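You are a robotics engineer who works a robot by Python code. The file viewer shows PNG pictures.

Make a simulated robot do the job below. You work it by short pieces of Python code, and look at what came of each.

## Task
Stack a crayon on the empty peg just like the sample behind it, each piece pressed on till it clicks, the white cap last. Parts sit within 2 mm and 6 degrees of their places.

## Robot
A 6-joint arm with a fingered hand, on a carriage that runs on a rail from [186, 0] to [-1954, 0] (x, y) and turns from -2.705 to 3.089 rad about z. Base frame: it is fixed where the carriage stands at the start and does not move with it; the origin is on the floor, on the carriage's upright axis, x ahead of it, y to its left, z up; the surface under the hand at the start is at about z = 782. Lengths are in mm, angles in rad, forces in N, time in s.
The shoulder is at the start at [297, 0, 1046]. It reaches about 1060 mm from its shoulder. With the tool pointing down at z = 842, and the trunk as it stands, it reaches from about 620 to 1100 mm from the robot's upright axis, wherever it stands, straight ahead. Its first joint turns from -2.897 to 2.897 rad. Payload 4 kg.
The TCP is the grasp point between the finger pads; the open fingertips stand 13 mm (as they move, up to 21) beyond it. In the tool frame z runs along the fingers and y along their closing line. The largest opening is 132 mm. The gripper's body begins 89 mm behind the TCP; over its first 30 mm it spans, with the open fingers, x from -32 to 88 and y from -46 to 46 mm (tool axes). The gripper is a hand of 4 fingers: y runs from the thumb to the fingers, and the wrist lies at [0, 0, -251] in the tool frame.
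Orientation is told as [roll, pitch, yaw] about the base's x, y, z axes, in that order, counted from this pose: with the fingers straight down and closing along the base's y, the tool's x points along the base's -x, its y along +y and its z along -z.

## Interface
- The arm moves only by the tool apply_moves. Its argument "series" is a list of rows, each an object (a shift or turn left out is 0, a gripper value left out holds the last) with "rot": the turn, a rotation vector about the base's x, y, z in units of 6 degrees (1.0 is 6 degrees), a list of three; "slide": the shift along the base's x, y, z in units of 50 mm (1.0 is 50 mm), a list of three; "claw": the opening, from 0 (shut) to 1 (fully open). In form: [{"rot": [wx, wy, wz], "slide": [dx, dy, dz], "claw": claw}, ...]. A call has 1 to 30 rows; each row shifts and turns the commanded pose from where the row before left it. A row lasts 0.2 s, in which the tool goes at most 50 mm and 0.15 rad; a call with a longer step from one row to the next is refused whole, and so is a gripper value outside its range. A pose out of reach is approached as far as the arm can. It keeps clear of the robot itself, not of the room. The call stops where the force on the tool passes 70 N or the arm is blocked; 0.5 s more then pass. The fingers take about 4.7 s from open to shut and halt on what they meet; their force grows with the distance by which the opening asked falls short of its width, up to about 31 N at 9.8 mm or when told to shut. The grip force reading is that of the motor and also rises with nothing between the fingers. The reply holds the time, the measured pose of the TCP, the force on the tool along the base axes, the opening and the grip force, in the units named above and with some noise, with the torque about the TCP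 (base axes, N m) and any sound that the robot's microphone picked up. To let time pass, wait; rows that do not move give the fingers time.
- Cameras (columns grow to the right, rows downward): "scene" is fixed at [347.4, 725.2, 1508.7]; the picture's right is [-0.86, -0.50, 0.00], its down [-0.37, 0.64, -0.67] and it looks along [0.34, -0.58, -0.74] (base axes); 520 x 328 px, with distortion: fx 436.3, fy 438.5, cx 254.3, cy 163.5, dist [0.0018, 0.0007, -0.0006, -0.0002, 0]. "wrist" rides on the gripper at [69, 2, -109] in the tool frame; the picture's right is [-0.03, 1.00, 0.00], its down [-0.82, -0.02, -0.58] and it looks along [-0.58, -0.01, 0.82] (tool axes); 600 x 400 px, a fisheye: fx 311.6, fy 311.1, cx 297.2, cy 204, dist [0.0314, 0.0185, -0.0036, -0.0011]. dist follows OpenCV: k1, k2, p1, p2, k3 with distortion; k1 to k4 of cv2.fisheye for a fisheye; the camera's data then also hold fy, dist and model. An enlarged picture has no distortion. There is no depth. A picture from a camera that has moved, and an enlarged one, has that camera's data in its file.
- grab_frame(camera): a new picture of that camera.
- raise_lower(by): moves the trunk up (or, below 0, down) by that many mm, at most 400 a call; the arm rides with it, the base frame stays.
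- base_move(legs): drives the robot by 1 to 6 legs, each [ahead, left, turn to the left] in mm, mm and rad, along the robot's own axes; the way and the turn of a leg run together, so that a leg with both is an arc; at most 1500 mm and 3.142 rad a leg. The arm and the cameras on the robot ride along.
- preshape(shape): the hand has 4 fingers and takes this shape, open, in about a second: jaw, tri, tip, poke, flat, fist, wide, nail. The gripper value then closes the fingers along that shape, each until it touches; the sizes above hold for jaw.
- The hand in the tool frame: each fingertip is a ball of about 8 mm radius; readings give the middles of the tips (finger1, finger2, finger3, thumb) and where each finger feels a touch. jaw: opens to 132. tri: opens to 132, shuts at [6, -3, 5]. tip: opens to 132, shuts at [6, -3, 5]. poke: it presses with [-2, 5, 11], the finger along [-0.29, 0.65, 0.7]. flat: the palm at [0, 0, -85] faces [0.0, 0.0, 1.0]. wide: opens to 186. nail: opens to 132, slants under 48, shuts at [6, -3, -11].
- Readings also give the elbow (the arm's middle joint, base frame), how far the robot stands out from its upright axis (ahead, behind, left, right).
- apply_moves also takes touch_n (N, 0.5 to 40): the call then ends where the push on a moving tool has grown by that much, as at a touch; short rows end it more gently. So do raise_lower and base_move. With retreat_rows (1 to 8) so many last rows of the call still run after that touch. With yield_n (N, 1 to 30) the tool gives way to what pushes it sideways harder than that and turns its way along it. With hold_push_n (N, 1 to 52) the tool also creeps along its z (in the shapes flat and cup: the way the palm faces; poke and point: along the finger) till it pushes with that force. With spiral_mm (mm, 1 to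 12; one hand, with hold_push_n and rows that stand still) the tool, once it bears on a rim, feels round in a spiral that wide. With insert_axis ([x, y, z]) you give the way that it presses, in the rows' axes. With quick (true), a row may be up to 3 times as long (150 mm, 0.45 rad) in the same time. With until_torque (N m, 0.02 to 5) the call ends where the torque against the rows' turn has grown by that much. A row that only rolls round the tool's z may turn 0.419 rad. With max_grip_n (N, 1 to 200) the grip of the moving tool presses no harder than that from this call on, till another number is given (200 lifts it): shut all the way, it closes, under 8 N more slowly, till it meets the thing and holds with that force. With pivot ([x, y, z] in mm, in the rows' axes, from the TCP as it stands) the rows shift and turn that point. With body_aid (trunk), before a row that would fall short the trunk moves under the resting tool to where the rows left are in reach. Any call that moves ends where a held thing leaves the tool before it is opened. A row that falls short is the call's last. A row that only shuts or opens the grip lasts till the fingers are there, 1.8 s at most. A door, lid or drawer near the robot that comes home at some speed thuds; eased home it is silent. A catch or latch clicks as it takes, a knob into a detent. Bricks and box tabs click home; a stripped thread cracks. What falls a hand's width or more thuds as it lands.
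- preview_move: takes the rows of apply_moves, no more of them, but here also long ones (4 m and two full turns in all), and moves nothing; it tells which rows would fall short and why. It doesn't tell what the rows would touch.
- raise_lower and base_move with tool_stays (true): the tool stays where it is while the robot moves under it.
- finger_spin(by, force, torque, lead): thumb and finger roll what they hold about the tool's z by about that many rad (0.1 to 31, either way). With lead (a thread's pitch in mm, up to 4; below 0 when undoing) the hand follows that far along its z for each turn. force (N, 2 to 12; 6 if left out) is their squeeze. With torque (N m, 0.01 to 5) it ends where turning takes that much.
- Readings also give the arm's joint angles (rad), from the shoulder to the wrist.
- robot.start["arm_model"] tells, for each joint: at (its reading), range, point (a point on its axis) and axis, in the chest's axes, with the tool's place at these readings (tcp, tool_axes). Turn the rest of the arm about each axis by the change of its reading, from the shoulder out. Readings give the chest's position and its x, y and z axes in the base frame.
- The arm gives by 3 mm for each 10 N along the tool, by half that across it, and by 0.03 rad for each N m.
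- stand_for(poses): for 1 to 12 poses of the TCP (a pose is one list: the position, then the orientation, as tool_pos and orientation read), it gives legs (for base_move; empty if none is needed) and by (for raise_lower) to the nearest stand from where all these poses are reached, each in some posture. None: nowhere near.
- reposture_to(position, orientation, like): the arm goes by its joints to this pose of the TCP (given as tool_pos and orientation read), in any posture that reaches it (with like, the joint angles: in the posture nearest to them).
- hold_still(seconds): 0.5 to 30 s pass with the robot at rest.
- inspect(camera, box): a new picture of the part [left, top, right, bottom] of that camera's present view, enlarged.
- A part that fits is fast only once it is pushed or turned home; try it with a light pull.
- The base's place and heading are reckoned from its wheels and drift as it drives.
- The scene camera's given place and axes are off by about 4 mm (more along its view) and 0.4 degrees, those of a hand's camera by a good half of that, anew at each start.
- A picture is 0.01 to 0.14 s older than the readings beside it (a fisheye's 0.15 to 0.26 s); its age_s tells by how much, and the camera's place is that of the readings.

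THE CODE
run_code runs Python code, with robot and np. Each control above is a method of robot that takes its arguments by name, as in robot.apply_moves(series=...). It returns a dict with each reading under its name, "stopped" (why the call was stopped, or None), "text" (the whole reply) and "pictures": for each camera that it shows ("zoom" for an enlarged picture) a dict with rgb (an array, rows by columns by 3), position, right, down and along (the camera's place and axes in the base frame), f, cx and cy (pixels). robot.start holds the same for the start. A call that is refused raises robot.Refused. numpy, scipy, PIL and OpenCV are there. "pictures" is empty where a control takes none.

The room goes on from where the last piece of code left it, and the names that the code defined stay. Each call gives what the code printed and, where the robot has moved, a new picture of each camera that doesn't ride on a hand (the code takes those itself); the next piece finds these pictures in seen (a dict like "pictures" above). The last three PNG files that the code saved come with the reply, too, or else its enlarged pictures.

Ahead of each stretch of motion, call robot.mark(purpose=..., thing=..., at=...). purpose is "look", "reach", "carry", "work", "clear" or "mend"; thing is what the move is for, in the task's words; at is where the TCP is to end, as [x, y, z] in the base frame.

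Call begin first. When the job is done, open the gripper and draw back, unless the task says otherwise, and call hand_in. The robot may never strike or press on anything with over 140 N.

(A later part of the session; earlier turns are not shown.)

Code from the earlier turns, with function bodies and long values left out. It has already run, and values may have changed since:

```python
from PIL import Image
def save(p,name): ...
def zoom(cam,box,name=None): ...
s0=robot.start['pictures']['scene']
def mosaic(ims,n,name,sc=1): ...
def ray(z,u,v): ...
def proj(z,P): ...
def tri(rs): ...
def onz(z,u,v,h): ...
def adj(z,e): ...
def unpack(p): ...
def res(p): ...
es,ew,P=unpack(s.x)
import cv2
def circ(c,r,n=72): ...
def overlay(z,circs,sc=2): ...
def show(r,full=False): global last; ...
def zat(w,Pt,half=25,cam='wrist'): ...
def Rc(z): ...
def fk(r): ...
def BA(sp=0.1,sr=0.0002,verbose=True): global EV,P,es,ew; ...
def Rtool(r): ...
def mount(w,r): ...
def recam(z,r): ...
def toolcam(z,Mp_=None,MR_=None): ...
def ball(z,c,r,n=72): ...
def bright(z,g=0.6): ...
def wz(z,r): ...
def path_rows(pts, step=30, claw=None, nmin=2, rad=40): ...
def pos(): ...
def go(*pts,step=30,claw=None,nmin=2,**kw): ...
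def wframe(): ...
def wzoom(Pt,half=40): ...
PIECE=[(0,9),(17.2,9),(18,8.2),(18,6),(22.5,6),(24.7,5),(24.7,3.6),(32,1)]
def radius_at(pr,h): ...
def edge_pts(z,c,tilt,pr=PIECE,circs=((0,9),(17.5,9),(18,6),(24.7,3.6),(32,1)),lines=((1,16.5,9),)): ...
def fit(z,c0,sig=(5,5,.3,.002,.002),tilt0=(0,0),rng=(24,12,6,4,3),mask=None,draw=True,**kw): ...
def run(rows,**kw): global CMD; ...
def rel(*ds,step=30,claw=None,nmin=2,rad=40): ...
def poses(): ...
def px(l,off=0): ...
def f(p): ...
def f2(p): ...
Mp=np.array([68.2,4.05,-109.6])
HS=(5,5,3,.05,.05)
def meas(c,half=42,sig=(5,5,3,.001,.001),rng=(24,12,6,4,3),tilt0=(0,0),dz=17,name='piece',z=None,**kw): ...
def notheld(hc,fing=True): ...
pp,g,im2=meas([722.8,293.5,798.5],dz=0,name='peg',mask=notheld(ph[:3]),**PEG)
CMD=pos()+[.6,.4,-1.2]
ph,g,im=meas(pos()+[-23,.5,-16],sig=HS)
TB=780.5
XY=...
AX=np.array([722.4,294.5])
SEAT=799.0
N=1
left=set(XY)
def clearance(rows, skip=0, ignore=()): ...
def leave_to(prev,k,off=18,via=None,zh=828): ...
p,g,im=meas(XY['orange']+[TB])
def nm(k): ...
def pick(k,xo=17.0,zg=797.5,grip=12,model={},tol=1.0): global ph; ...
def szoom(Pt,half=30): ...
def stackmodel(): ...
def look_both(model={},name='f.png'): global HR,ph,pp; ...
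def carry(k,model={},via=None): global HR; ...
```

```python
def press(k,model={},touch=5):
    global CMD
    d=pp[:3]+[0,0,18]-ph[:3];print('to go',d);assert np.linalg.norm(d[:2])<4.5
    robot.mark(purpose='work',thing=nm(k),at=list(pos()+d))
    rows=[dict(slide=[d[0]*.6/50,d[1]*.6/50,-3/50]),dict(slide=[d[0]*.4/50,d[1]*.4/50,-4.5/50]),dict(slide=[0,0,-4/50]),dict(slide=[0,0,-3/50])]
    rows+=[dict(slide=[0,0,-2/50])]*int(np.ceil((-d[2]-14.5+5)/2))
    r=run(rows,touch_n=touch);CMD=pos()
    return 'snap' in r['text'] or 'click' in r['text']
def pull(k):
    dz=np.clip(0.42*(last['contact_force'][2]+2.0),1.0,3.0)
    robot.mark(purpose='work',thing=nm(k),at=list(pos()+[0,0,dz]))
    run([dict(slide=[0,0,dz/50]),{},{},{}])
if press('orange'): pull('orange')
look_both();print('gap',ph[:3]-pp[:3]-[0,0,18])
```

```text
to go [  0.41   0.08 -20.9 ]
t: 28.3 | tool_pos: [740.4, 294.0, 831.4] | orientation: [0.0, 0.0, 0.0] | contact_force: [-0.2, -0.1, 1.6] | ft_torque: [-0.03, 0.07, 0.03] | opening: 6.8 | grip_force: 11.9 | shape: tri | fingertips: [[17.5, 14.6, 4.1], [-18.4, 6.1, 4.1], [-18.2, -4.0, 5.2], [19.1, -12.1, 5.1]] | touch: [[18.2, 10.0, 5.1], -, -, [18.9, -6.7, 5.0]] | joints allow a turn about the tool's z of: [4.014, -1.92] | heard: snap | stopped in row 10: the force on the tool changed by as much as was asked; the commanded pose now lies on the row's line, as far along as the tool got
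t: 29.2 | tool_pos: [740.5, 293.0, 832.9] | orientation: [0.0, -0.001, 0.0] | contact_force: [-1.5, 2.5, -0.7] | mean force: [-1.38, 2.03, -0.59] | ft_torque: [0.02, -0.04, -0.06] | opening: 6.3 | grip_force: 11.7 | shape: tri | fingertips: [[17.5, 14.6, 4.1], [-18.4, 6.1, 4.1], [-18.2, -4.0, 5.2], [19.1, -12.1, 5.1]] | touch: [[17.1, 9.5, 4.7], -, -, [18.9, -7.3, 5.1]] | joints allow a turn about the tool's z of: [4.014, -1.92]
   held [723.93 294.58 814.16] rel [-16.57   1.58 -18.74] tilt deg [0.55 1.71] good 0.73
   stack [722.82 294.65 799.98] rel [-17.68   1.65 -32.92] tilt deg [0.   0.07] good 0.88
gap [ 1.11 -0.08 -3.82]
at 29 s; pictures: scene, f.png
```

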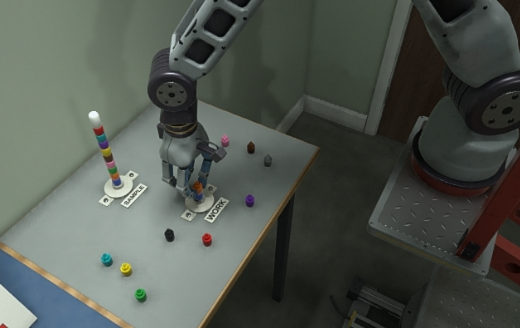

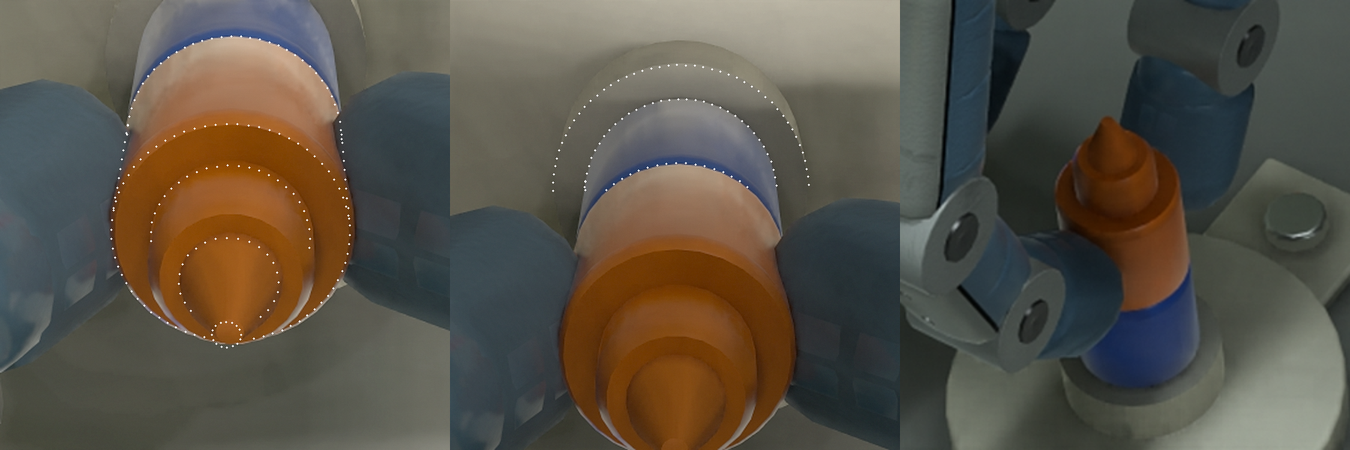

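```python
N=2
leave_to('orange','green')
save(wframe(),'w.png')
ok=pick('green',grip=14)
```

```text
t: 30.8 | tool_pos: [740.9, 292.5, 833.3] | orientation: [0.0, -0.001, 0.0] | contact_force: [-0.3, 0.2, -0.1] | mean force: [-0.69, 0.82, -0.4] | ft_torque: [-0.02, -0.01, 0.02] | opening: 31.9 | grip_force: 0.0 | shape: tri | fingertips: [[18.1, 25.0, 5.3], [-18.1, 22.9, 4.4], [-17.8, -23.7, 4.8], [18.7, -23.9, 4.2]] | joints allow a turn about the tool's z of: [4.014, -1.92]
clearance {'stack': 4.5, 'yellow': 10.1, 'green': 15.9}
t: 33.7 | tool_pos: [709.4, 517.3, 828.2] | orientation: [0.0, -0.001, 0.0] | contact_force: [0.2, 0.8, 0.6] | ft_torque: [0.02, 0.01, -0.04] | opening: 31.5 | grip_force: 0.1 | shape: tri | fingertips: [[18.1, 23.8, 4.7], [-18.1, 22.9, 4.4], [-17.8, -23.7, 4.8], [18.7, -23.9, 4.2]] | joints allow a turn about the tool's z of: [3.665, -2.269]
   piece [690.43 518.09 779.67] rel [-18.97   0.79 -48.53] tilt deg [-0.01 -0.01] good 0.79
clearance {'yellow': 2.2}
t: 34.8 | tool_pos: [706.7, 518.4, 797.8] | orientation: [0.0, -0.001, 0.0] | contact_force: [0.0, 0.3, -0.6] | ft_torque: [0.01, -0.03, -0.03] | opening: 27.5 | grip_force: 0.0 | shape: tri | fingertips: [[18.0, 20.7, 4.9], [-17.2, 20.8, 4.7], [-18.8, -20.9, 5.3], [19.2, -20.8, 5.5]] | joints allow a turn about the tool's z of: [3.665, -2.269]
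   piece [690.71 518.76 779.33] rel [-15.99   0.36 -18.47] tilt deg [-0.01  0.01] good 0.73
off [  1.01   0.36 -18.47]
at 35 s; pictures: scene, w.png, f.png
```

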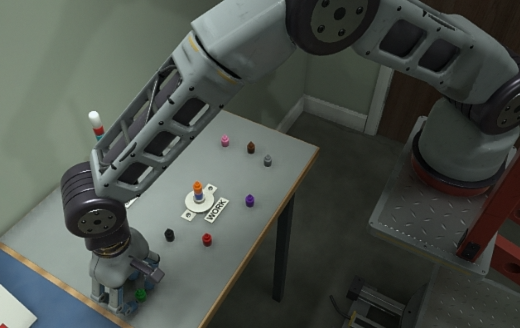

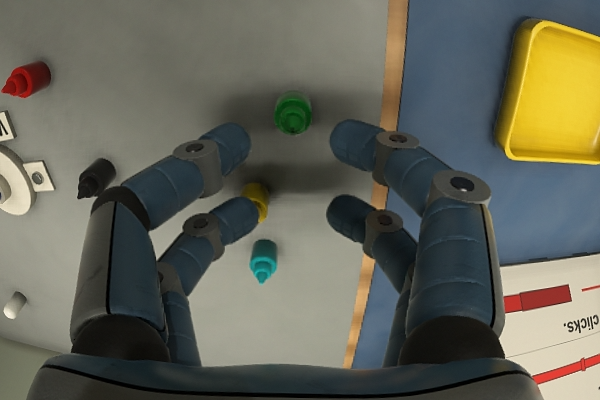

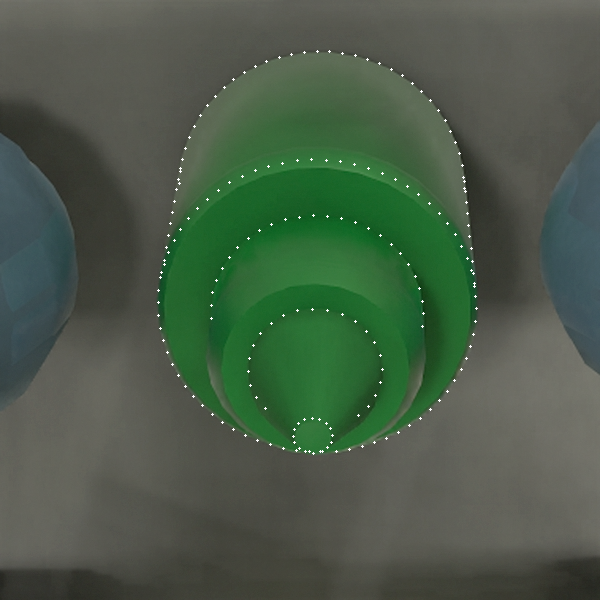

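```python
def close(dx=0,dy=0,grip=14,model={},xo=17):
    global ph
    rows=([dict(slide=[dx/50,dy/50,0],claw=0.19)] if (dx or dy) else [])+[dict(claw=0),dict(claw=0)]
    run(rows,max_grip_n=grip)
    ph,g,im2=meas(pos()+[-xo,.8,-17.5],sig=HS,rng=(40,24,12,6,4,3),**model);Image.fromarray(im2).save('h.png')
    return g>.55 and abs(ph[0]-pos()[0]+xo)<4.5 and np.degrees(np.linalg.norm(ph[3:]))<4
if close(0.8):
    a=pos()
    carry('green',via=[a+[0,0,62],[735,370,885]])
```

```text
t: 37.0 | tool_pos: [707.9, 517.0, 796.6] | orientation: [0.0, -0.001, 0.0] | contact_force: [-1.1, 1.1, 1.1] | mean force: [-0.14, -0.01, 0.04] | ft_torque: [0.02, -0.03, -0.03] | opening: 8.0 | grip_force: 13.9 | shape: tri | fingertips: [[17.7, 12.9, 5.4], [-17.6, 5.8, 4.0], [-17.9, -3.7, 4.0], [19.2, -13.4, 5.1]] | touch: [[17.9, 7.8, 5.5], -, -, [18.9, -8.8, 4.4]] | joints allow a turn about the tool's z of: [3.665, -2.269]
   piece [692.07 516.66 779.43] rel [-15.83  -0.34 -17.17] tilt deg [0.81 0.67] good 0.72
clearance {'stack': 23.6, 'yellow': 1.9}
Traceback (most recent call last):
  File "code32", line 10, in <module>
    carry('green',via=[a+[0,0,62],[735,370,885]])
    ~~~~~^^^^^^^^^^^^^^^^^^^^^^^^^^^^^^^^^^^^^^^^
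  File "code29", line 22, in carry
    rows=rel(*pts,step=34,rad=30);cl=clearance(rows[:-3],ignore=(k,));print('clearance',cl);assert not cl or min(cl.values())>2
                                                                                                   ^^^^^^^^^^^^^^^^^^^^^^^^^^^^
AssertionError
at 37 s; pictures: scene, h.png
```

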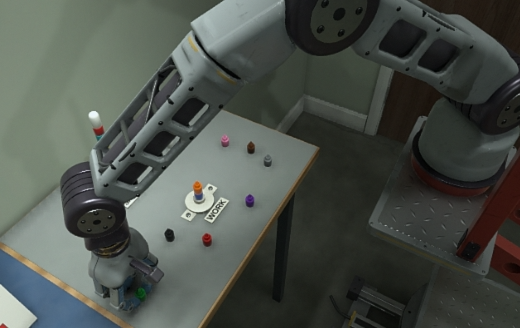

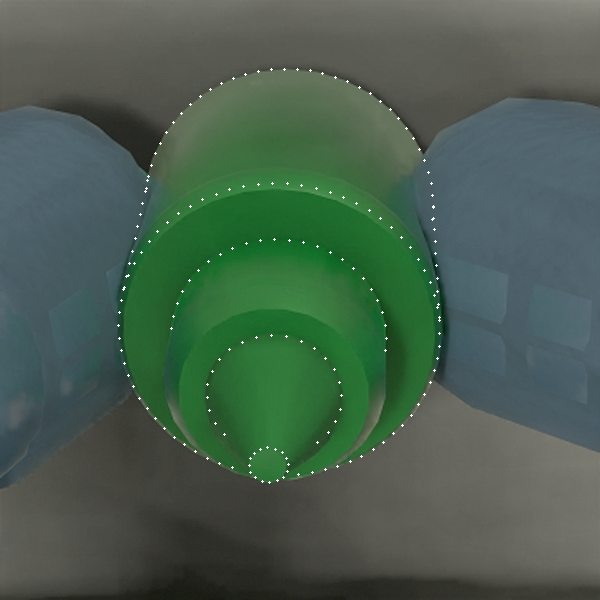

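```python
def carry(k,model={},via=None):
    global HR
    HR=ph[:3]-pos()
    t=np.r_[AX,SEAT+18*N+14+6]-HR;d=t-pos()
    u=d[:2]/np.linalg.norm(d[:2]);L=np.linalg.norm(d[:2])
    pts=[[0,0,60],np.r_[u*max(L-75,0),d[2]+14],d+[0,0,14],d] if via is None else [np.array(v)-pos() for v in via]+[d+[0,0,14],d]
    rows=rel(*pts,step=36,rad=30);cl=clearance(rows[:-3],ignore=(k,));print('clearance',cl);assert not cl or min(cl.values())>1
    robot.mark(purpose='carry',thing=nm(k),at=list(t-[0,0,20]))
    r=run(rows);left.discard(k);assert not r['stopped']
    return look_both(model)
AX=np.array([722.9,294.6])
a=pos()
carry('green',via=[a+[-4,1,70],[735,370,885]])
```

```text
clearance {'stack': 23.8, 'yellow': 2.0}
t: 40.0 | tool_pos: [738.9, 294.2, 873.5] | orientation: [0.0, -0.001, 0.0] | contact_force: [0.9, -0.4, 0.0] | ft_torque: [-0.03, 0.02, -0.01] | opening: 8.5 | grip_force: 13.9 | shape: tri | fingertips: [[18.5, 13.9, 4.8], [-17.6, 5.8, 4.0], [-17.9, -3.7, 4.0], [19.2, -13.4, 5.1]] | touch: [[17.6, 8.9, 4.9], -, -, [19.2, -8.4, 4.6]] | joints allow a turn about the tool's z of: [4.014, -1.92]
   held [723.34 294.   855.32] rel [-15.56  -0.2  -18.18] tilt deg [-0.51  1.94] good 0.62
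   stack [722.74 294.15 815.72] rel [-16.16  -0.05 -57.78] tilt deg [-0.09 -0.07] good 0.90
at 40 s; pictures: scene, f.png
```

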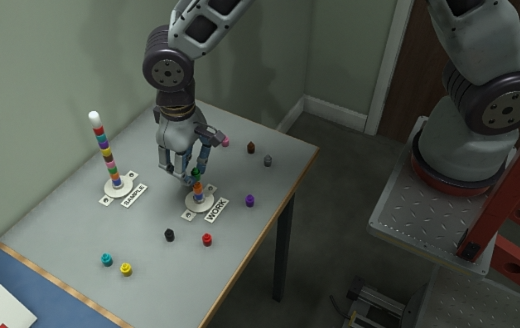

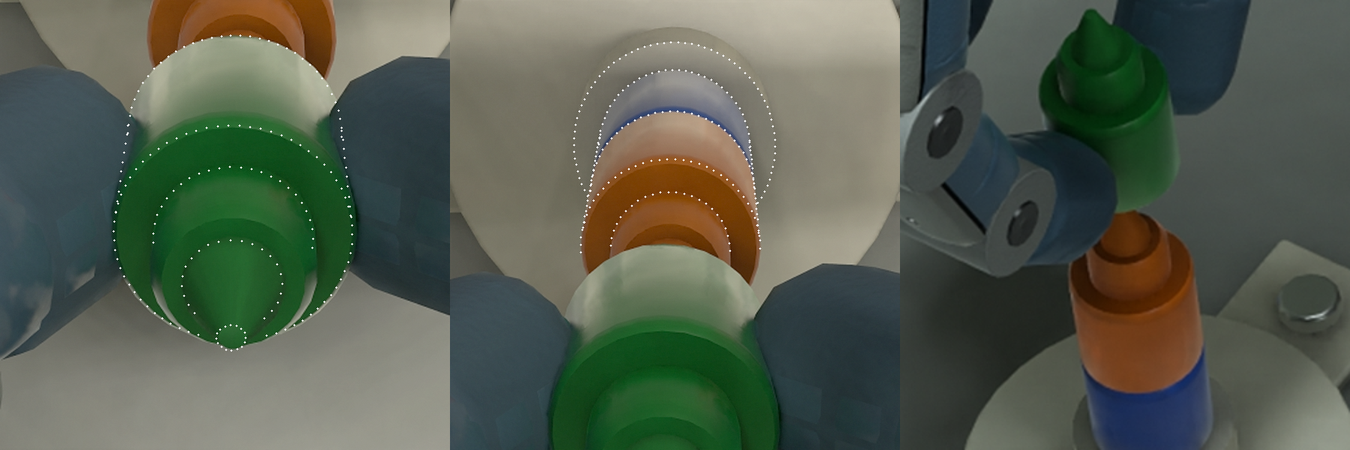

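```python
def pull(k):
    dz=np.clip(0.42*(last['contact_force'][2]+2.6),1.4,3.0)
    robot.mark(purpose='work',thing=nm(k),at=list(pos()+[0,0,dz]))
    run([dict(slide=[0,0,dz/50]),{},{},{}])
if press('green'): pull('green')
look_both();print('gap',ph[:3]-pp[:3]-[0,0,18])
```

```text
to go [ -0.6    0.16 -21.6 ]
t: 42.7 | tool_pos: [738.3, 295.7, 848.3] | orientation: [0.0, 0.0, 0.0] | contact_force: [-0.3, -1.8, 2.0] | ft_torque: [0.01, 0.03, 0.03] | opening: 9.4 | grip_force: 13.6 | shape: tri | fingertips: [[18.4, 13.8, 5.2], [-17.6, 5.8, 4.0], [-17.9, -3.7, 4.0], [19.1, -14.0, 4.7]] | touch: [[17.3, 7.6, 4.7], -, -, [19.0, -9.4, 3.5]] | joints allow a turn about the tool's z of: [4.014, -1.92] | heard: snap | stopped in row 11: the force on the tool changed by as much as was asked; the commanded pose now lies on the row's line, as far along as the tool got
t: 43.6 | tool_pos: [738.3, 295.0, 850.8] | orientation: [0.0, -0.003, 0.0] | contact_force: [0.7, -1.2, -2.2] | mean force: [1.19, -1.25, -1.55] | ft_torque: [0.02, -0.03, 0.01] | opening: 9.4 | grip_force: 14.3 | shape: tri | fingertips: [[18.0, 14.3, 4.6], [-17.6, 5.8, 4.0], [-17.9, -3.7, 4.0], [19.1, -14.0, 4.7]] | touch: [[18.1, 9.2, 5.2], -, -, [19.1, -8.6, 4.1]] | joints allow a turn about the tool's z of: [4.014, -1.92]
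   held [722.75 294.63 833.3 ] rel [-15.55  -0.37 -17.5 ] tilt deg [-0.48  0.26] good 0.65
   stack [722.36 294.52 816.92] rel [-15.94  -0.48 -33.88] tilt deg [-0.05 -0.02] good 0.89
gap [ 0.38  0.11 -1.62]
at 44 s; pictures: scene, f.png
```

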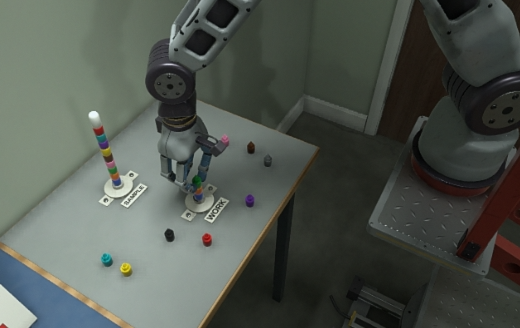

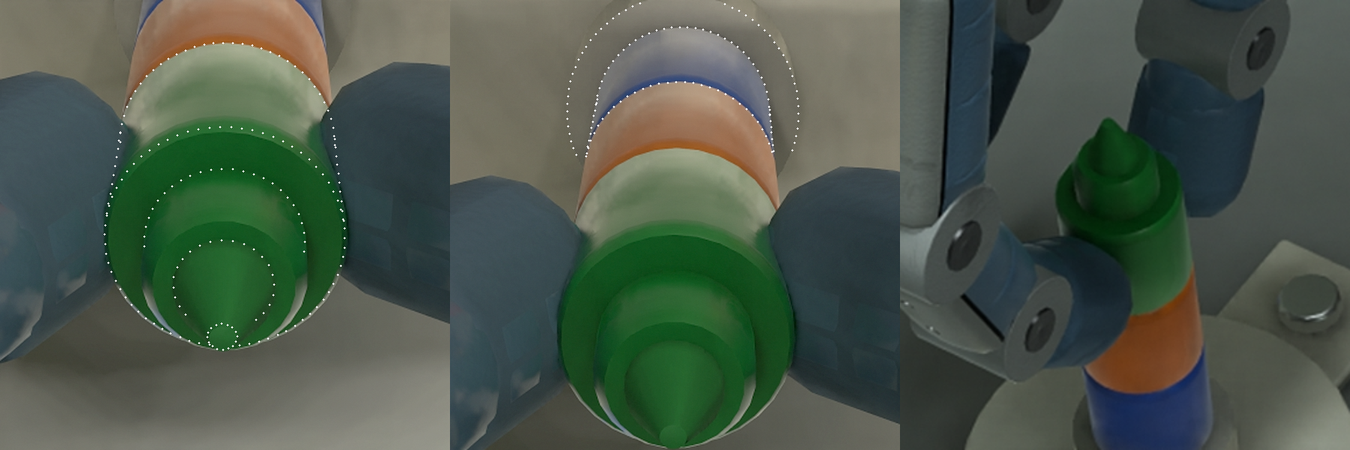

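```python
N=3
def pick(k,xo=17.2,zg=797.5,grip=14,model={}):
    global ph
    p,g,im=meas(list(XY[k])+[TB-1],sig=(5,5,.15,.001,.001),**model);Image.fromarray(im).save('f.png')
    if g<.55: print('not found');return False
    XY[k]=list(p[:2])
    d=np.r_[p[0]+xo,p[1]-.3,zg]-pos()
    rows=rel(d,step=12,claw=0.21);cl=clearance(rows,ignore=(k,));print('clearance',cl);assert not cl or min(cl.values())>1.5
    robot.mark(purpose='reach',thing=nm(k),at=list(pos()+d))
    run(rows)
    p,g,im=meas(p[:3],sig=(5,5,.3,.001,.001),**model);Image.fromarray(im).save('f.png')
    e=p[:3]-pos()+[xo,-.3,0]
    if not(g>.55 and abs(e[0])<3 and abs(e[1])<3): print('off',e);return False
    if abs(e[0])<1.0 and abs(e[1])<1.5: e*=0
    return close(e[0],e[1],grip,model,xo)
leave_to('green','pink')
if pick('pink'): carry('pink')
```

```text
t: 45.3 | tool_pos: [738.6, 295.4, 851.1] | orientation: [0.0, -0.001, 0.0] | contact_force: [-0.3, -0.2, 0.4] | mean force: [0.34, -0.3, -0.53] | ft_torque: [-0.01, 0.0, 0.0] | opening: 32.8 | grip_force: 0.2 | shape: tri | fingertips: [[17.2, 24.3, 5.7], [-17.8, 24.1, 4.4], [-18.5, -23.7, 5.6], [18.2, -23.8, 5.3]] | joints allow a turn about the tool's z of: [4.014, -1.92]
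clearance {'stack': 5.8, 'pink': 15.9}
t: 47.7 | tool_pos: [787.5, 125.3, 828.2] | orientation: [0.0, -0.001, 0.0] | contact_force: [-1.0, -0.2, -0.2] | ft_torque: [0.0, 0.01, 0.01] | opening: 30.3 | grip_force: 0.1 | shape: tri | fingertips: [[17.2, 24.3, 5.7], [-17.8, 24.1, 4.4], [-18.5, -23.7, 5.6], [18.7, -23.3, 6.2]] | joints allow a turn about the tool's z of: [4.189, -1.571]
   piece [769.02 125.01 779.33] rel [-18.48  -0.29 -48.87] tilt deg [-0.01 -0.04] good 0.92
clearance {}
t: 48.9 | tool_pos: [785.9, 124.9, 798.3] | orientation: [0.0, -0.001, 0.0] | contact_force: [-0.4, -0.1, 0.5] | ft_torque: [0.02, -0.02, -0.02] | opening: 27.0 | grip_force: 0.1 | shape: tri | fingertips: [[17.7, 21.9, 4.7], [-18.1, 21.3, 4.3], [-17.7, -20.8, 4.7], [20.4, -21.6, 6.7]] | joints allow a turn about the tool's z of: [4.189, -1.571]
   piece [768.68 125.24 780.04] rel [-17.22   0.34 -18.26] tilt deg [-0.03 -0.01] good 0.88
t: 50.7 | tool_pos: [786.1, 125.0, 798.3] | orientation: [0.0, -0.001, 0.0] | contact_force: [-0.5, -1.1, 0.5] | mean force: [-0.2, -0.11, 0.12] | ft_torque: [-0.01, 0.01, 0.03] | opening: 8.5 | grip_force: 13.8 | shape: tri | fingertips: [[17.8, 15.0, 4.7], [-18.0, 5.2, 3.6], [-18.3, -4.7, 4.5], [19.0, -13.2, 5.4]] | touch: [[18.3, 10.5, 5.1], -, -, [18.0, -8.4, 4.8]] | joints allow a turn about the tool's z of: [4.189, -1.571]
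   piece [768.87 125.77 782.13] rel [-17.23   0.77 -16.17] tilt deg [0.72 0.17] good 0.79
clearance {'stack': 24.9}
t: 53.3 | tool_pos: [738.5, 293.4, 888.1] | orientation: [-0.001, -0.001, 0.0] | contact_force: [0.1, 0.1, 0.0] | ft_torque: [0.0, 0.02, 0.0] | opening: 8.5 | grip_force: 14.0 | shape: tri | fingertips: [[17.8, 15.0, 4.7], [-18.0, 5.2, 3.6], [-18.3, -4.7, 4.5], [19.0, -13.2, 5.4]] | touch: [[19.7, 10.2, 4.9], -, -, [18.5, -7.8, 4.9]] | joints allow a turn about the tool's z of: [4.014, -1.92]
   held [721.83 294.2  870.03] rel [-16.67   0.8  -18.07] tilt deg [0.45 1.5 ] good 0.69
   stack [722.23 294.03 833.08] rel [-16.27   0.63 -55.02] tilt deg [-0.04 -0.13] good 0.81
at 53 s; pictures: scene, h.png, f.png
```

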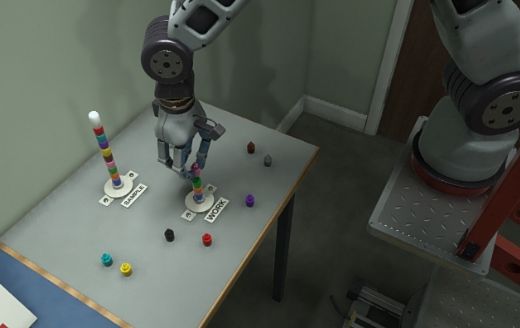

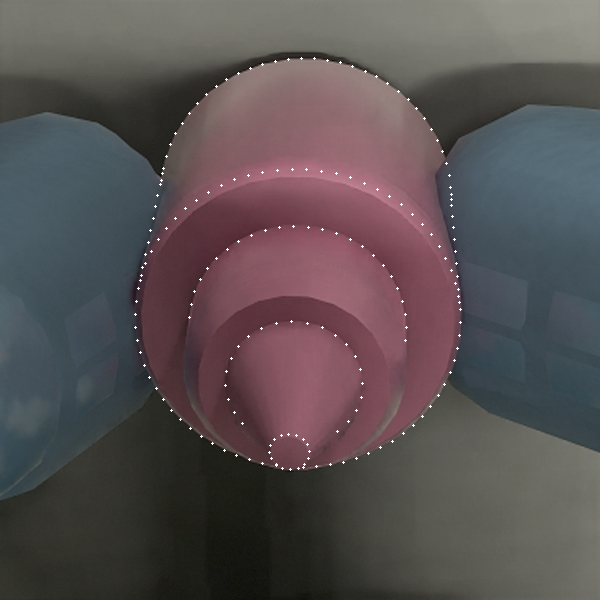

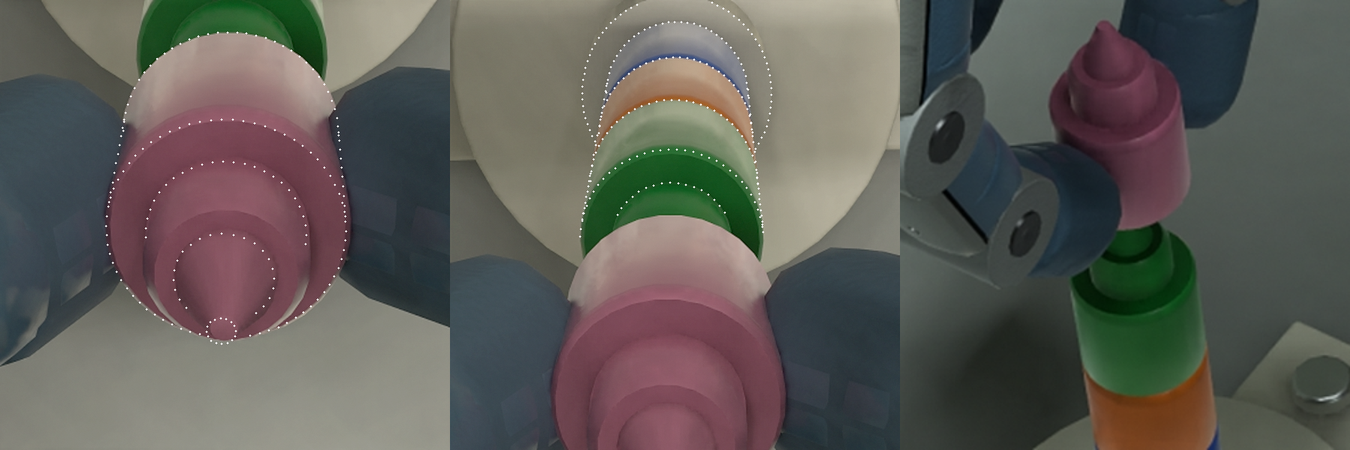

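```python
if press('pink'): pull('pink')
look_both();print('gap',ph[:3]-pp[:3]-[0,0,18])
```

```text
to go [  0.4   -0.17 -18.95]
t: 55.9 | tool_pos: [739.9, 293.8, 869.3] | orientation: [0.0, 0.0, 0.0] | contact_force: [-0.3, -0.1, 2.7] | ft_torque: [-0.01, 0.07, -0.02] | opening: 8.5 | grip_force: 13.5 | shape: tri | fingertips: [[17.8, 15.0, 4.7], [-18.0, 5.2, 3.6], [-18.3, -4.7, 4.5], [19.0, -13.2, 5.4]] | touch: [[18.7, 10.0, 4.2], -, -, [17.4, -8.2, 4.4]] | joints allow a turn about the tool's z of: [4.014, -1.92] | heard: snap | stopped in row 9: the force on the tool changed by as much as was asked; the commanded pose now lies on the row's line, as far along as the tool got
t: 56.7 | tool_pos: [741.0, 294.3, 869.5] | orientation: [0.0, -0.001, 0.0] | contact_force: [0.3, -0.4, -1.5] | mean force: [-0.44, -0.17, -0.85] | ft_torque: [-0.01, -0.05, 0.01] | opening: 8.3 | grip_force: 14.1 | shape: tri | fingertips: [[17.8, 15.0, 4.7], [-18.0, 5.2, 3.6], [-18.3, -4.7, 4.5], [19.0, -13.2, 5.4]] | touch: [[19.0, 10.2, 4.9], -, -, [17.9, -8.0, 5.1]] | joints allow a turn about the tool's z of: [4.014, -1.92]
   held [724.44 295.15 850.9 ] rel [-16.56   0.85 -18.6 ] tilt deg [-0.09  1.29] good 0.62
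   stack [723.83 295.16 835.07] rel [-17.17   0.86 -34.43] tilt deg [-0.02 -0.02] good 0.92
gap [ 0.61 -0.01 -2.17]
at 57 s; pictures: scene, f.png
```

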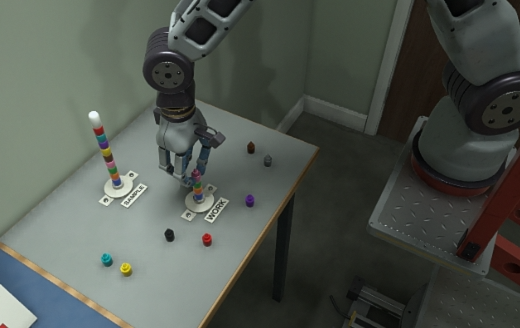

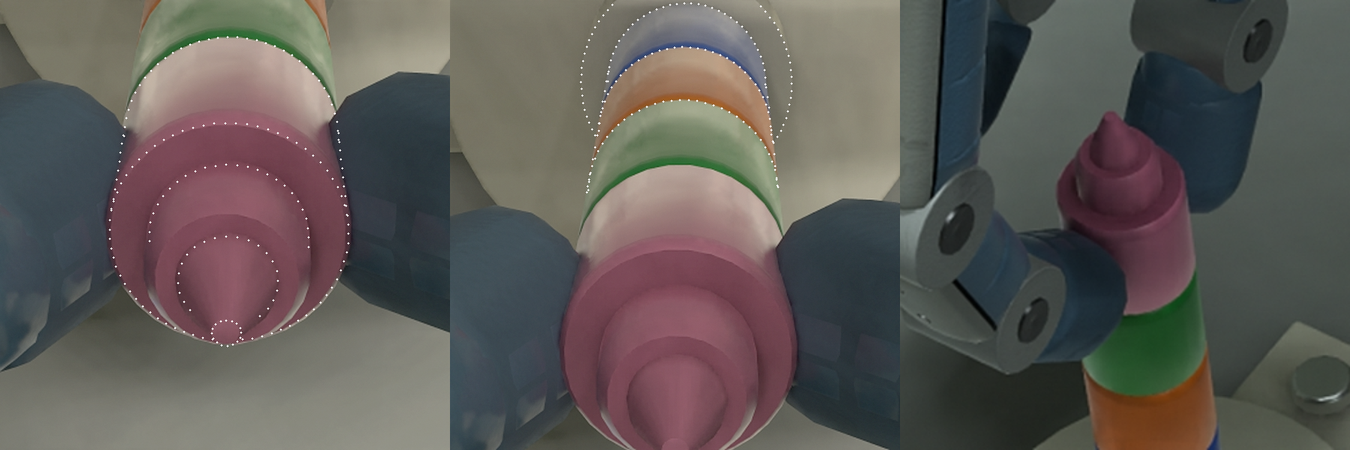

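```python
N=4
def leave_to(prev,k,off=18,via=None,zh=828,up=56):
    t=np.r_[XY[k][0]+off,XY[k][1],zh]
    def plan():
        d=t-pos()
        pts=[[0,0,up]]+([[d[0],d[1],max(d[2]+40,-20)]] if via is None else [np.array(v)-pos() for v in via])+[d]
        return rel(*pts,step=38,rad=35,claw=0.24)
    cl=clearance(plan());print('clearance',cl);assert min(cl.values())>3
    robot.mark(purpose='clear',thing=prev+' piece',at=list(pos()))
    run([dict(claw=0.24)])
    if last['opening']<28: run([dict(claw=0.24)])
    robot.mark(purpose='reach',thing=nm(k),at=[t[0],t[1],TB+17.5])
    run(plan())
leave_to('pink','brown')
if pick('brown'): carry('brown')
```

```text
clearance {'stack': 6.2, 'brown': 15.9}
t: 58.3 | tool_pos: [739.7, 293.2, 870.4] | orientation: [0.0, -0.001, 0.0] | contact_force: [-0.9, 0.0, -0.6] | mean force: [-0.04, -0.03, -0.54] | ft_torque: [-0.02, -0.02, 0.0] | opening: 32.7 | grip_force: 0.2 | shape: tri | fingertips: [[18.3, 24.2, 5.2], [-18.4, 23.4, 5.2], [-18.2, -23.9, 5.7], [19.2, -23.9, 4.5]] | joints allow a turn about the tool's z of: [4.014, -1.92]
t: 60.9 | tool_pos: [722.7, 114.2, 827.7] | orientation: [0.0, -0.001, 0.0] | contact_force: [-0.1, -0.2, 0.3] | ft_torque: [-0.02, 0.02, 0.01] | opening: 32.1 | grip_force: 0.1 | shape: tri | fingertips: [[18.3, 24.2, 5.2], [-18.4, 23.4, 5.2], [-18.2, -23.9, 5.7], [19.2, -23.9, 4.5]] | joints allow a turn about the tool's z of: [4.189, -1.571]
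   piece [704.15 114.98 779.03] rel [-18.55   0.78 -48.67] tilt deg [-0.03 -0.07] good 0.59
clearance {}
t: 62.1 | tool_pos: [722.8, 114.9, 797.4] | orientation: [0.0, -0.001, 0.0] | contact_force: [0.3, 0.4, 0.0] | ft_torque: [0.04, -0.01, 0.05] | opening: 28.4 | grip_force: 0.1 | shape: tri | fingertips: [[17.7, 20.9, 5.5], [-18.8, 22.2, 5.8], [-17.9, -21.1, 5.6], [18.4, -21.2, 4.8]] | joints allow a turn about the tool's z of: [4.189, -1.571]
   piece [706.23 114.97 779.73] rel [-16.57   0.07 -17.67] tilt deg [-0.01  0.04] good 0.78
t: 64.3 | tool_pos: [722.8, 115.0, 797.5] | orientation: [0.0, -0.001, 0.0] | contact_force: [0.8, -0.2, 0.0] | mean force: [0.05, -0.03, 0.05] | ft_torque: [-0.02, 0.01, 0.02] | opening: 9.6 | grip_force: 14.0 | shape: tri | fingertips: [[18.0, 12.7, 4.9], [-17.3, 4.3, 4.2], [-18.2, -5.5, 3.8], [19.4, -14.8, 5.8]] | touch: [[18.1, 8.0, 5.3], -, -, [19.9, -9.1, 4.1]] | joints allow a turn about the tool's z of: [4.189, -1.571]
   piece [706.79 114.17 779.75] rel [-16.01  -0.83 -17.75] tilt deg [1.35 0.43] good 0.74
clearance {'stack': 26.6}
t: 67.0 | tool_pos: [738.2, 294.6, 908.1] | orientation: [0.0, -0.001, 0.0] | contact_force: [0.1, 0.5, 0.4] | ft_torque: [-0.01, 0.0, -0.01] | opening: 9.6 | grip_force: 13.6 | shape: tri | fingertips: [[18.0, 12.7, 4.9], [-17.3, 4.3, 4.2], [-18.2, -5.5, 3.8], [19.4, -14.8, 5.8]] | touch: [[17.7, 7.4, 4.9], -, -, [19.1, -8.3, 3.4]] | joints allow a turn about the tool's z of: [3.84, -1.92]
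   held [722.55 293.74 889.24] rel [-15.65  -0.86 -18.86] tilt deg [1.59 1.58] good 0.66
   stack [723.49 294.85 852.46] rel [-14.71   0.25 -55.64] tilt deg [-0.01 -0.09] good 0.85
at 67 s; pictures: scene, h.png, f.png
```

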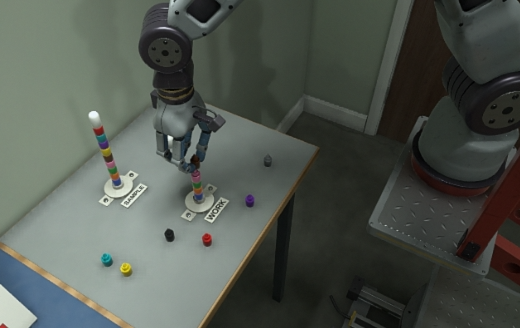

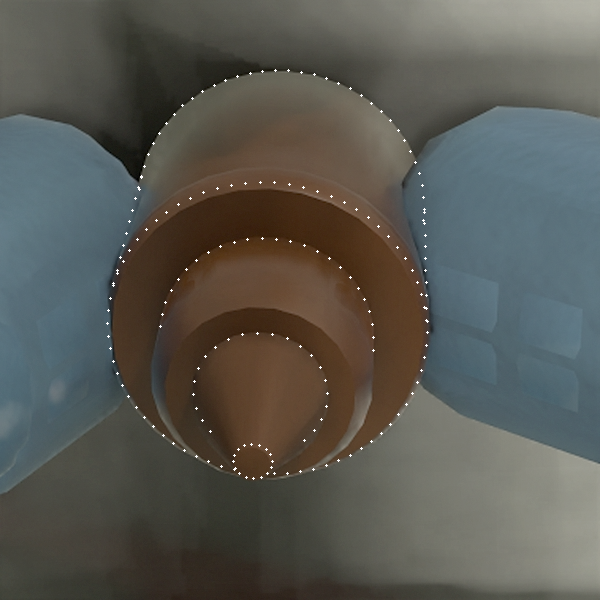

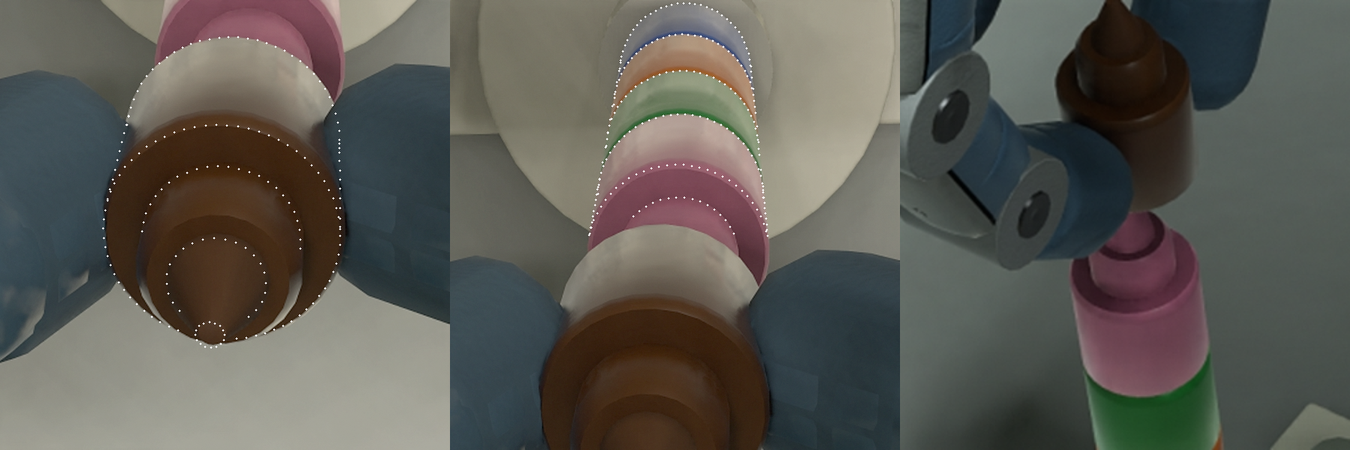

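```python
if press('brown'): pull('brown')
look_both();print('gap',ph[:3]-pp[:3]-[0,0,18])
```

```text
to go [  0.94   1.11 -18.78]
t: 69.6 | tool_pos: [739.4, 296.1, 886.6] | orientation: [0.0, 0.0, 0.0] | contact_force: [0.4, 0.1, 2.5] | ft_torque: [-0.03, 0.03, 0.03] | opening: 9.7 | grip_force: 14.1 | shape: tri | fingertips: [[18.0, 12.7, 4.9], [-17.3, 4.3, 4.2], [-18.2, -5.5, 3.8], [18.6, -13.6, 4.1]] | touch: [[18.4, 8.1, 5.2], -, -, [19.5, -9.1, 4.2]] | joints allow a turn about the tool's z of: [4.014, -1.92] | heard: snap | stopped in row 9: the force on the tool changed by as much as was asked; the commanded pose now lies on the row's line, as far along as the tool got
t: 70.5 | tool_pos: [740.5, 295.8, 887.4] | orientation: [0.0, -0.001, 0.0] | contact_force: [-0.5, -0.5, -1.0] | mean force: [0.09, -0.15, -1.05] | ft_torque: [-0.03, -0.02, 0.0] | opening: 9.6 | grip_force: 13.7 | shape: tri | fingertips: [[18.0, 12.7, 4.9], [-17.3, 4.3, 4.2], [-18.2, -5.5, 3.8], [18.6, -13.6, 4.1]] | touch: [[17.6, 8.4, 5.5], -, -, [18.9, -8.9, 3.7]] | joints allow a turn about the tool's z of: [4.014, -1.92]
   held [724.99 294.95 867.84] rel [-15.51  -0.85 -19.56] tilt deg [0.33 1.82] good 0.70
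   stack [724.11 295.05 853.01] rel [-16.39  -0.75 -34.39] tilt deg [-0.06  0.02] good 0.99
gap [ 0.88 -0.1  -3.16]
at 71 s; pictures: scene, f.png
```

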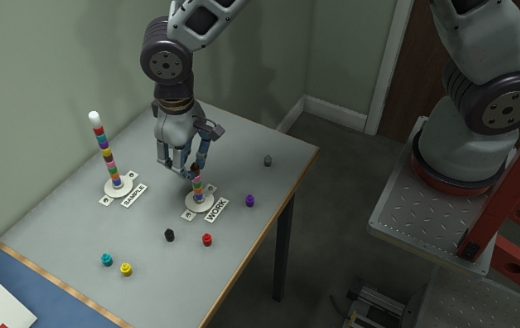

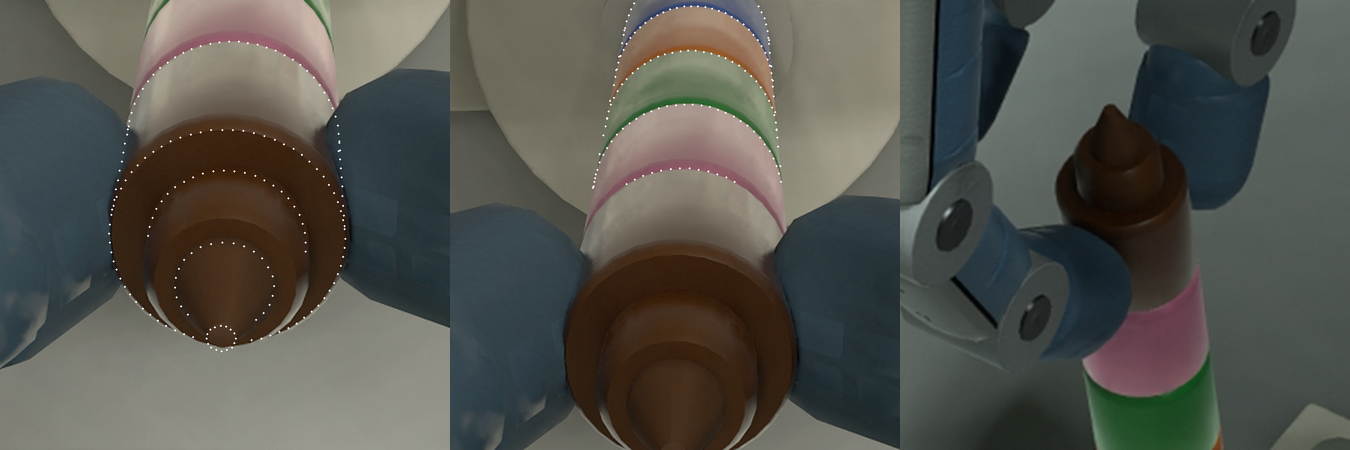

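```python
N=5
leave_to('brown','yellow',off=-18.3)
w=wframe();save(w,'w.png')
p,g,im=meas(XY['yellow']+[TB-1],half=36);p2,g,im2=meas(XY['teal']+[TB-1],half=36);mosaic([im,im2],2,'f.png',.75)
```

```text
clearance {'stack': 5.3, 'yellow': 15.9}
t: 72.2 | tool_pos: [739.7, 296.4, 888.9] | orientation: [0.0, -0.001, 0.0] | contact_force: [-0.6, -0.2, -0.1] | mean force: [0.01, 0.06, -0.21] | ft_torque: [0.03, 0.0, -0.02] | opening: 32.8 | grip_force: 0.0 | shape: tri | fingertips: [[17.7, 24.2, 4.8], [-17.4, 24.6, 4.4], [-18.1, -23.2, 5.3], [19.2, -24.4, 5.1]] | joints allow a turn about the tool's z of: [4.014, -1.92]
t: 75.0 | tool_pos: [725.2, 491.6, 826.0] | orientation: [0.0, -0.001, 0.0] | contact_force: [0.6, 0.2, 0.8] | ft_torque: [0.03, -0.06, -0.02] | opening: 31.6 | grip_force: 0.1 | shape: tri | fingertips: [[17.7, 24.2, 4.8], [-17.4, 24.6, 4.4], [-18.1, -23.2, 5.3], [19.2, -24.4, 5.1]] | joints allow a turn about the tool's z of: [3.665, -2.269]
   piece [744.93 493.52 777.06] rel [ 19.73   1.92 -48.94] tilt deg [-0.01  0.  ] good 0.88
   piece [788.65 496.12 777.89] rel [ 63.45   4.52 -48.11] tilt deg [-0.    0.04] good 0.88
at 75 s; pictures: scene, w.png, f.png
```

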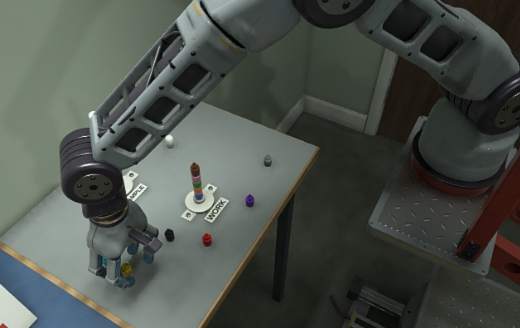

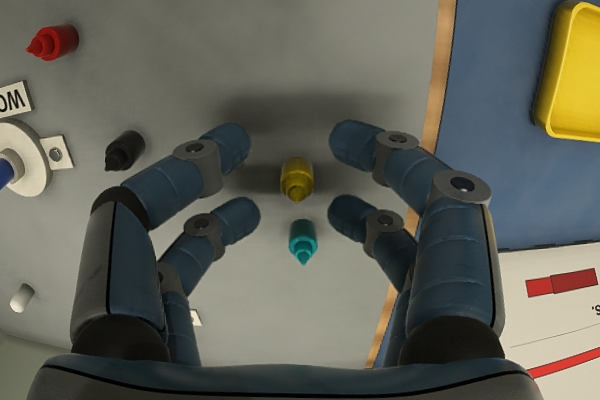

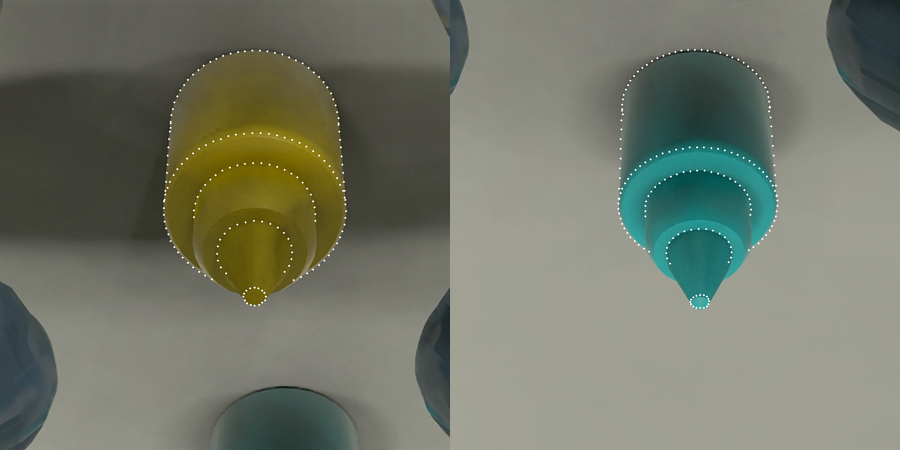

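```python
XY['teal']=[789,495.5];XY['yellow']=[745,493.3]
d=np.array([1.0,1.9,-29.8])
robot.mark(purpose='reach',thing='yellow piece',at=list(pos()+d))
run(rel(d,step=12,claw=0.21))
p,g,im=meas(pos()+[18.3,0,-18.5],half=38)
p1,g,_=meas(pos()+[18.3,0,-18],half=38,sig=(5,5,.05,.001,.001))
zz=toolcam(zoom('wrist',[235,155,355,275]))
mosaic([im,overlay(bright(zz),[ball(zz,[-18,s*21.5,5],8) for s in(-1,1)]+[np.array([[-18,-30,5],[-18,30,5.]]),circ([-(p[0]-pos()[0]),p[1]-pos()[1],5],9)],1)],2,'f.png')
```

```text
t: 76.1 | tool_pos: [728.2, 492.1, 797.9] | orientation: [0.0, -0.001, 0.0] | contact_force: [0.7, 0.5, -0.4] | ft_torque: [-0.06, -0.02, -0.01] | opening: 25.7 | grip_force: 0.0 | shape: tri | fingertips: [[17.9, 22.0, 5.0], [-18.1, 21.5, 7.0], [-17.6, -21.4, 5.3], [18.9, -22.0, 6.2]] | joints allow a turn about the tool's z of: [3.665, -2.269]
   piece [746.71 493.01 776.99] rel [ 18.51   0.91 -20.91] tilt deg [-0.01  0.  ] good 0.90
   piece [745.12 493.04 779.86] rel [ 16.92   0.94 -18.04] tilt deg [0.02 0.02] good 0.54
at 76 s; pictures: scene, f.png
```

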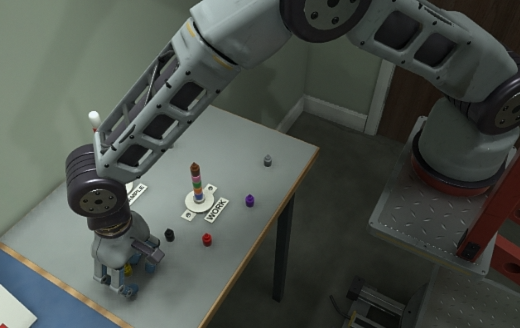

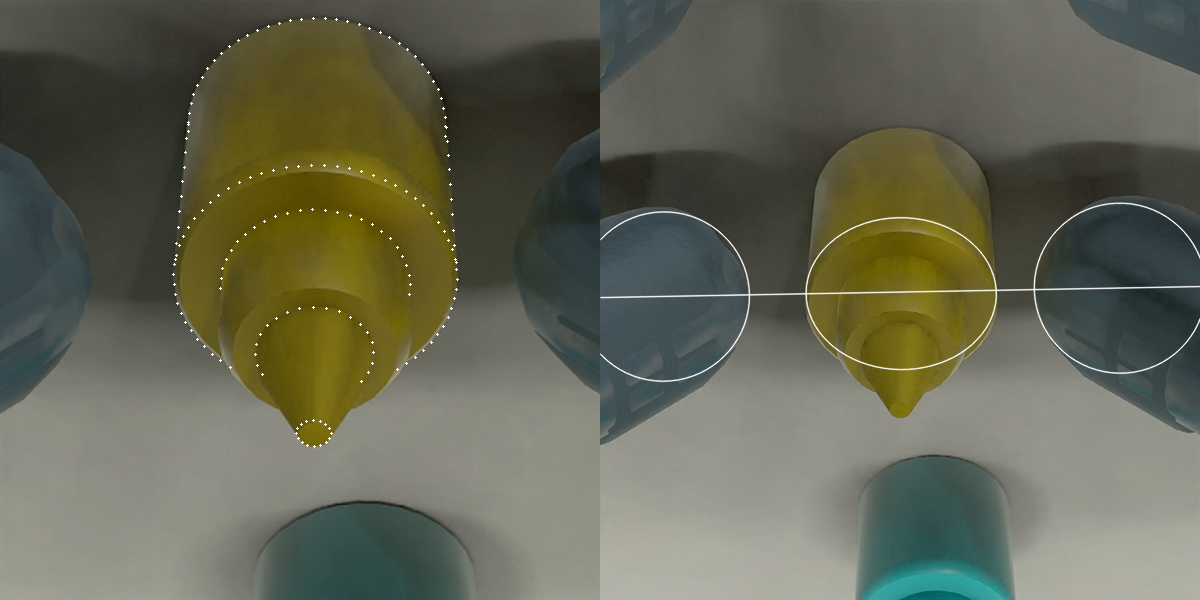

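```python
run([dict(slide=[-.2/50,.6/50,-1.2/50],claw=0.19),dict(claw=0),dict(claw=0)],max_grip_n=14)
ph,g,im=meas(pos()+[18,.3,-18.5],half=38,sig=HS,rng=(40,24,12,6,4,3))
mosaic([im,cv2.resize(szoom([745,493,800],24)['rgb'][:,96:423],(600,600))],2,'f.png',.75)
```

```text
t: 77.9 | tool_pos: [726.4, 492.5, 797.3] | orientation: [0.0, -0.001, 0.0] | contact_force: [0.2, -0.7, -0.6] | mean force: [0.32, 0.33, 0.51] | ft_torque: [0.03, 0.0, 0.01] | opening: 2.5 | grip_force: 13.6 | shape: tri | fingertips: [[17.6, 6.4, 3.7], [-19.0, 12.5, 4.6], [-17.2, -14.2, 4.9], [18.7, -4.8, 4.2]] | touch: [-, [-16.8, 7.6, 5.1], [-17.2, -9.3, 5.6], -] | joints allow a turn about the tool's z of: [3.665, -2.269]
   piece [744.91 491.75 779.87] rel [ 18.51  -0.75 -17.43] tilt deg [0.02 2.29] good 0.69
at 78 s; pictures: scene, f.png
```

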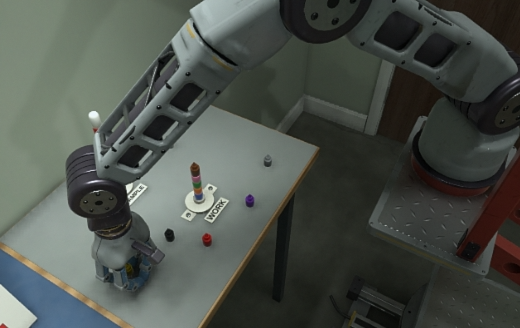

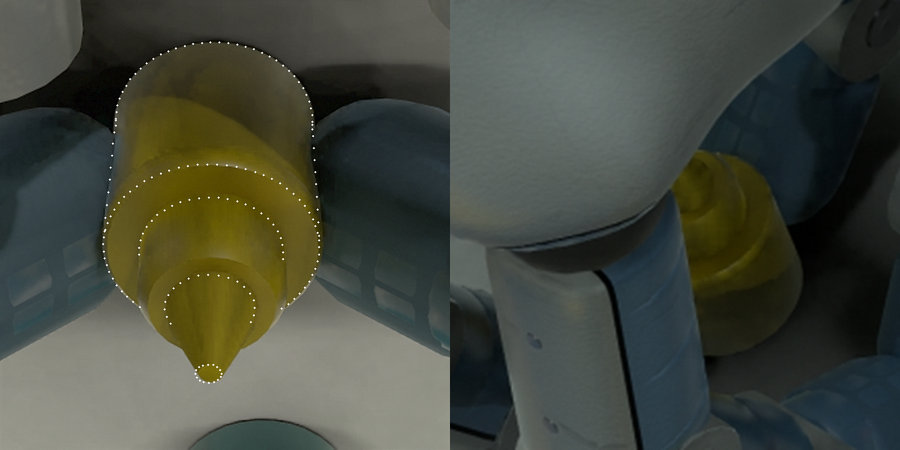

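```python
def notheld(hc,fing=True):
    o=pos()+Rtool(last)@Mp
    def m(X):
        d=o-X;d/=np.linalg.norm(d,axis=1)[:,None];S=X[:,None]+d[:,None]*np.arange(0,150,.5)[None,:,None]
        Q=S-hc;hit=((np.hypot(Q[...,0],Q[...,1])<9.7)&(Q[...,2]>-.5)&(Q[...,2]<20)).any(1)
        for x in(-18,18):
            Q=S-(pos()+[x,0,-5])
            hit|=(np.hypot(Q[...,0],Q[...,2]-.6*np.clip(abs(Q[...,1])-13,0,99))<9.5).any(1)
        return ~hit
    return m
AX=np.array([723.2,294.7])
carry('yellow')
save(wframe(),'w.png')
sm=stackmodel();sm['circs']+=((-72,9),(-72,12),(-80,12));sm['lines']=((1,16.5,9),(-71,-1,9))
pq,g,im=meas(np.r_[AX,SEAT+18*(N-1)],half=65,dz=-10,sig=(5,5,.5,.001,.001),name='stack',mask=notheld(ph[:3]),rng=(14,8,5,3),**sm);Image.fromarray(im).save('g.png')
```

```text
clearance {'stack': 25.6}
t: 80.7 | tool_pos: [705.1, 295.4, 926.2] | orientation: [0.0, -0.001, 0.0] | contact_force: [0.4, -0.5, -0.2] | ft_torque: [0.02, 0.01, -0.03] | opening: 4.0 | grip_force: 2.9 | shape: tri | fingertips: [[17.9, 6.4, 5.3], [-17.8, 14.1, 6.2], [-18.4, -15.2, 5.3], [18.7, -5.4, 5.3]] | touch: [-, [-15.6, 8.4, 4.5], [-16.7, -9.0, 5.0], -] | joints allow a turn about the tool's z of: [3.84, -1.92]
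   held [723.52 294.64 908.65] rel [ 18.42  -0.76 -17.55] tilt deg [-0.64  1.64] good 0.68
   stack [723.15 295.16 870.41] rel [ 18.05  -0.24 -55.79] tilt deg [-0.    0.01] good 0.82
   stack [723.23 295.06 870.22] rel [ 18.13  -0.34 -55.98] tilt deg [-0.13 -0.03] good 0.89
at 81 s; pictures: scene, f.png, w.png, g.png
```

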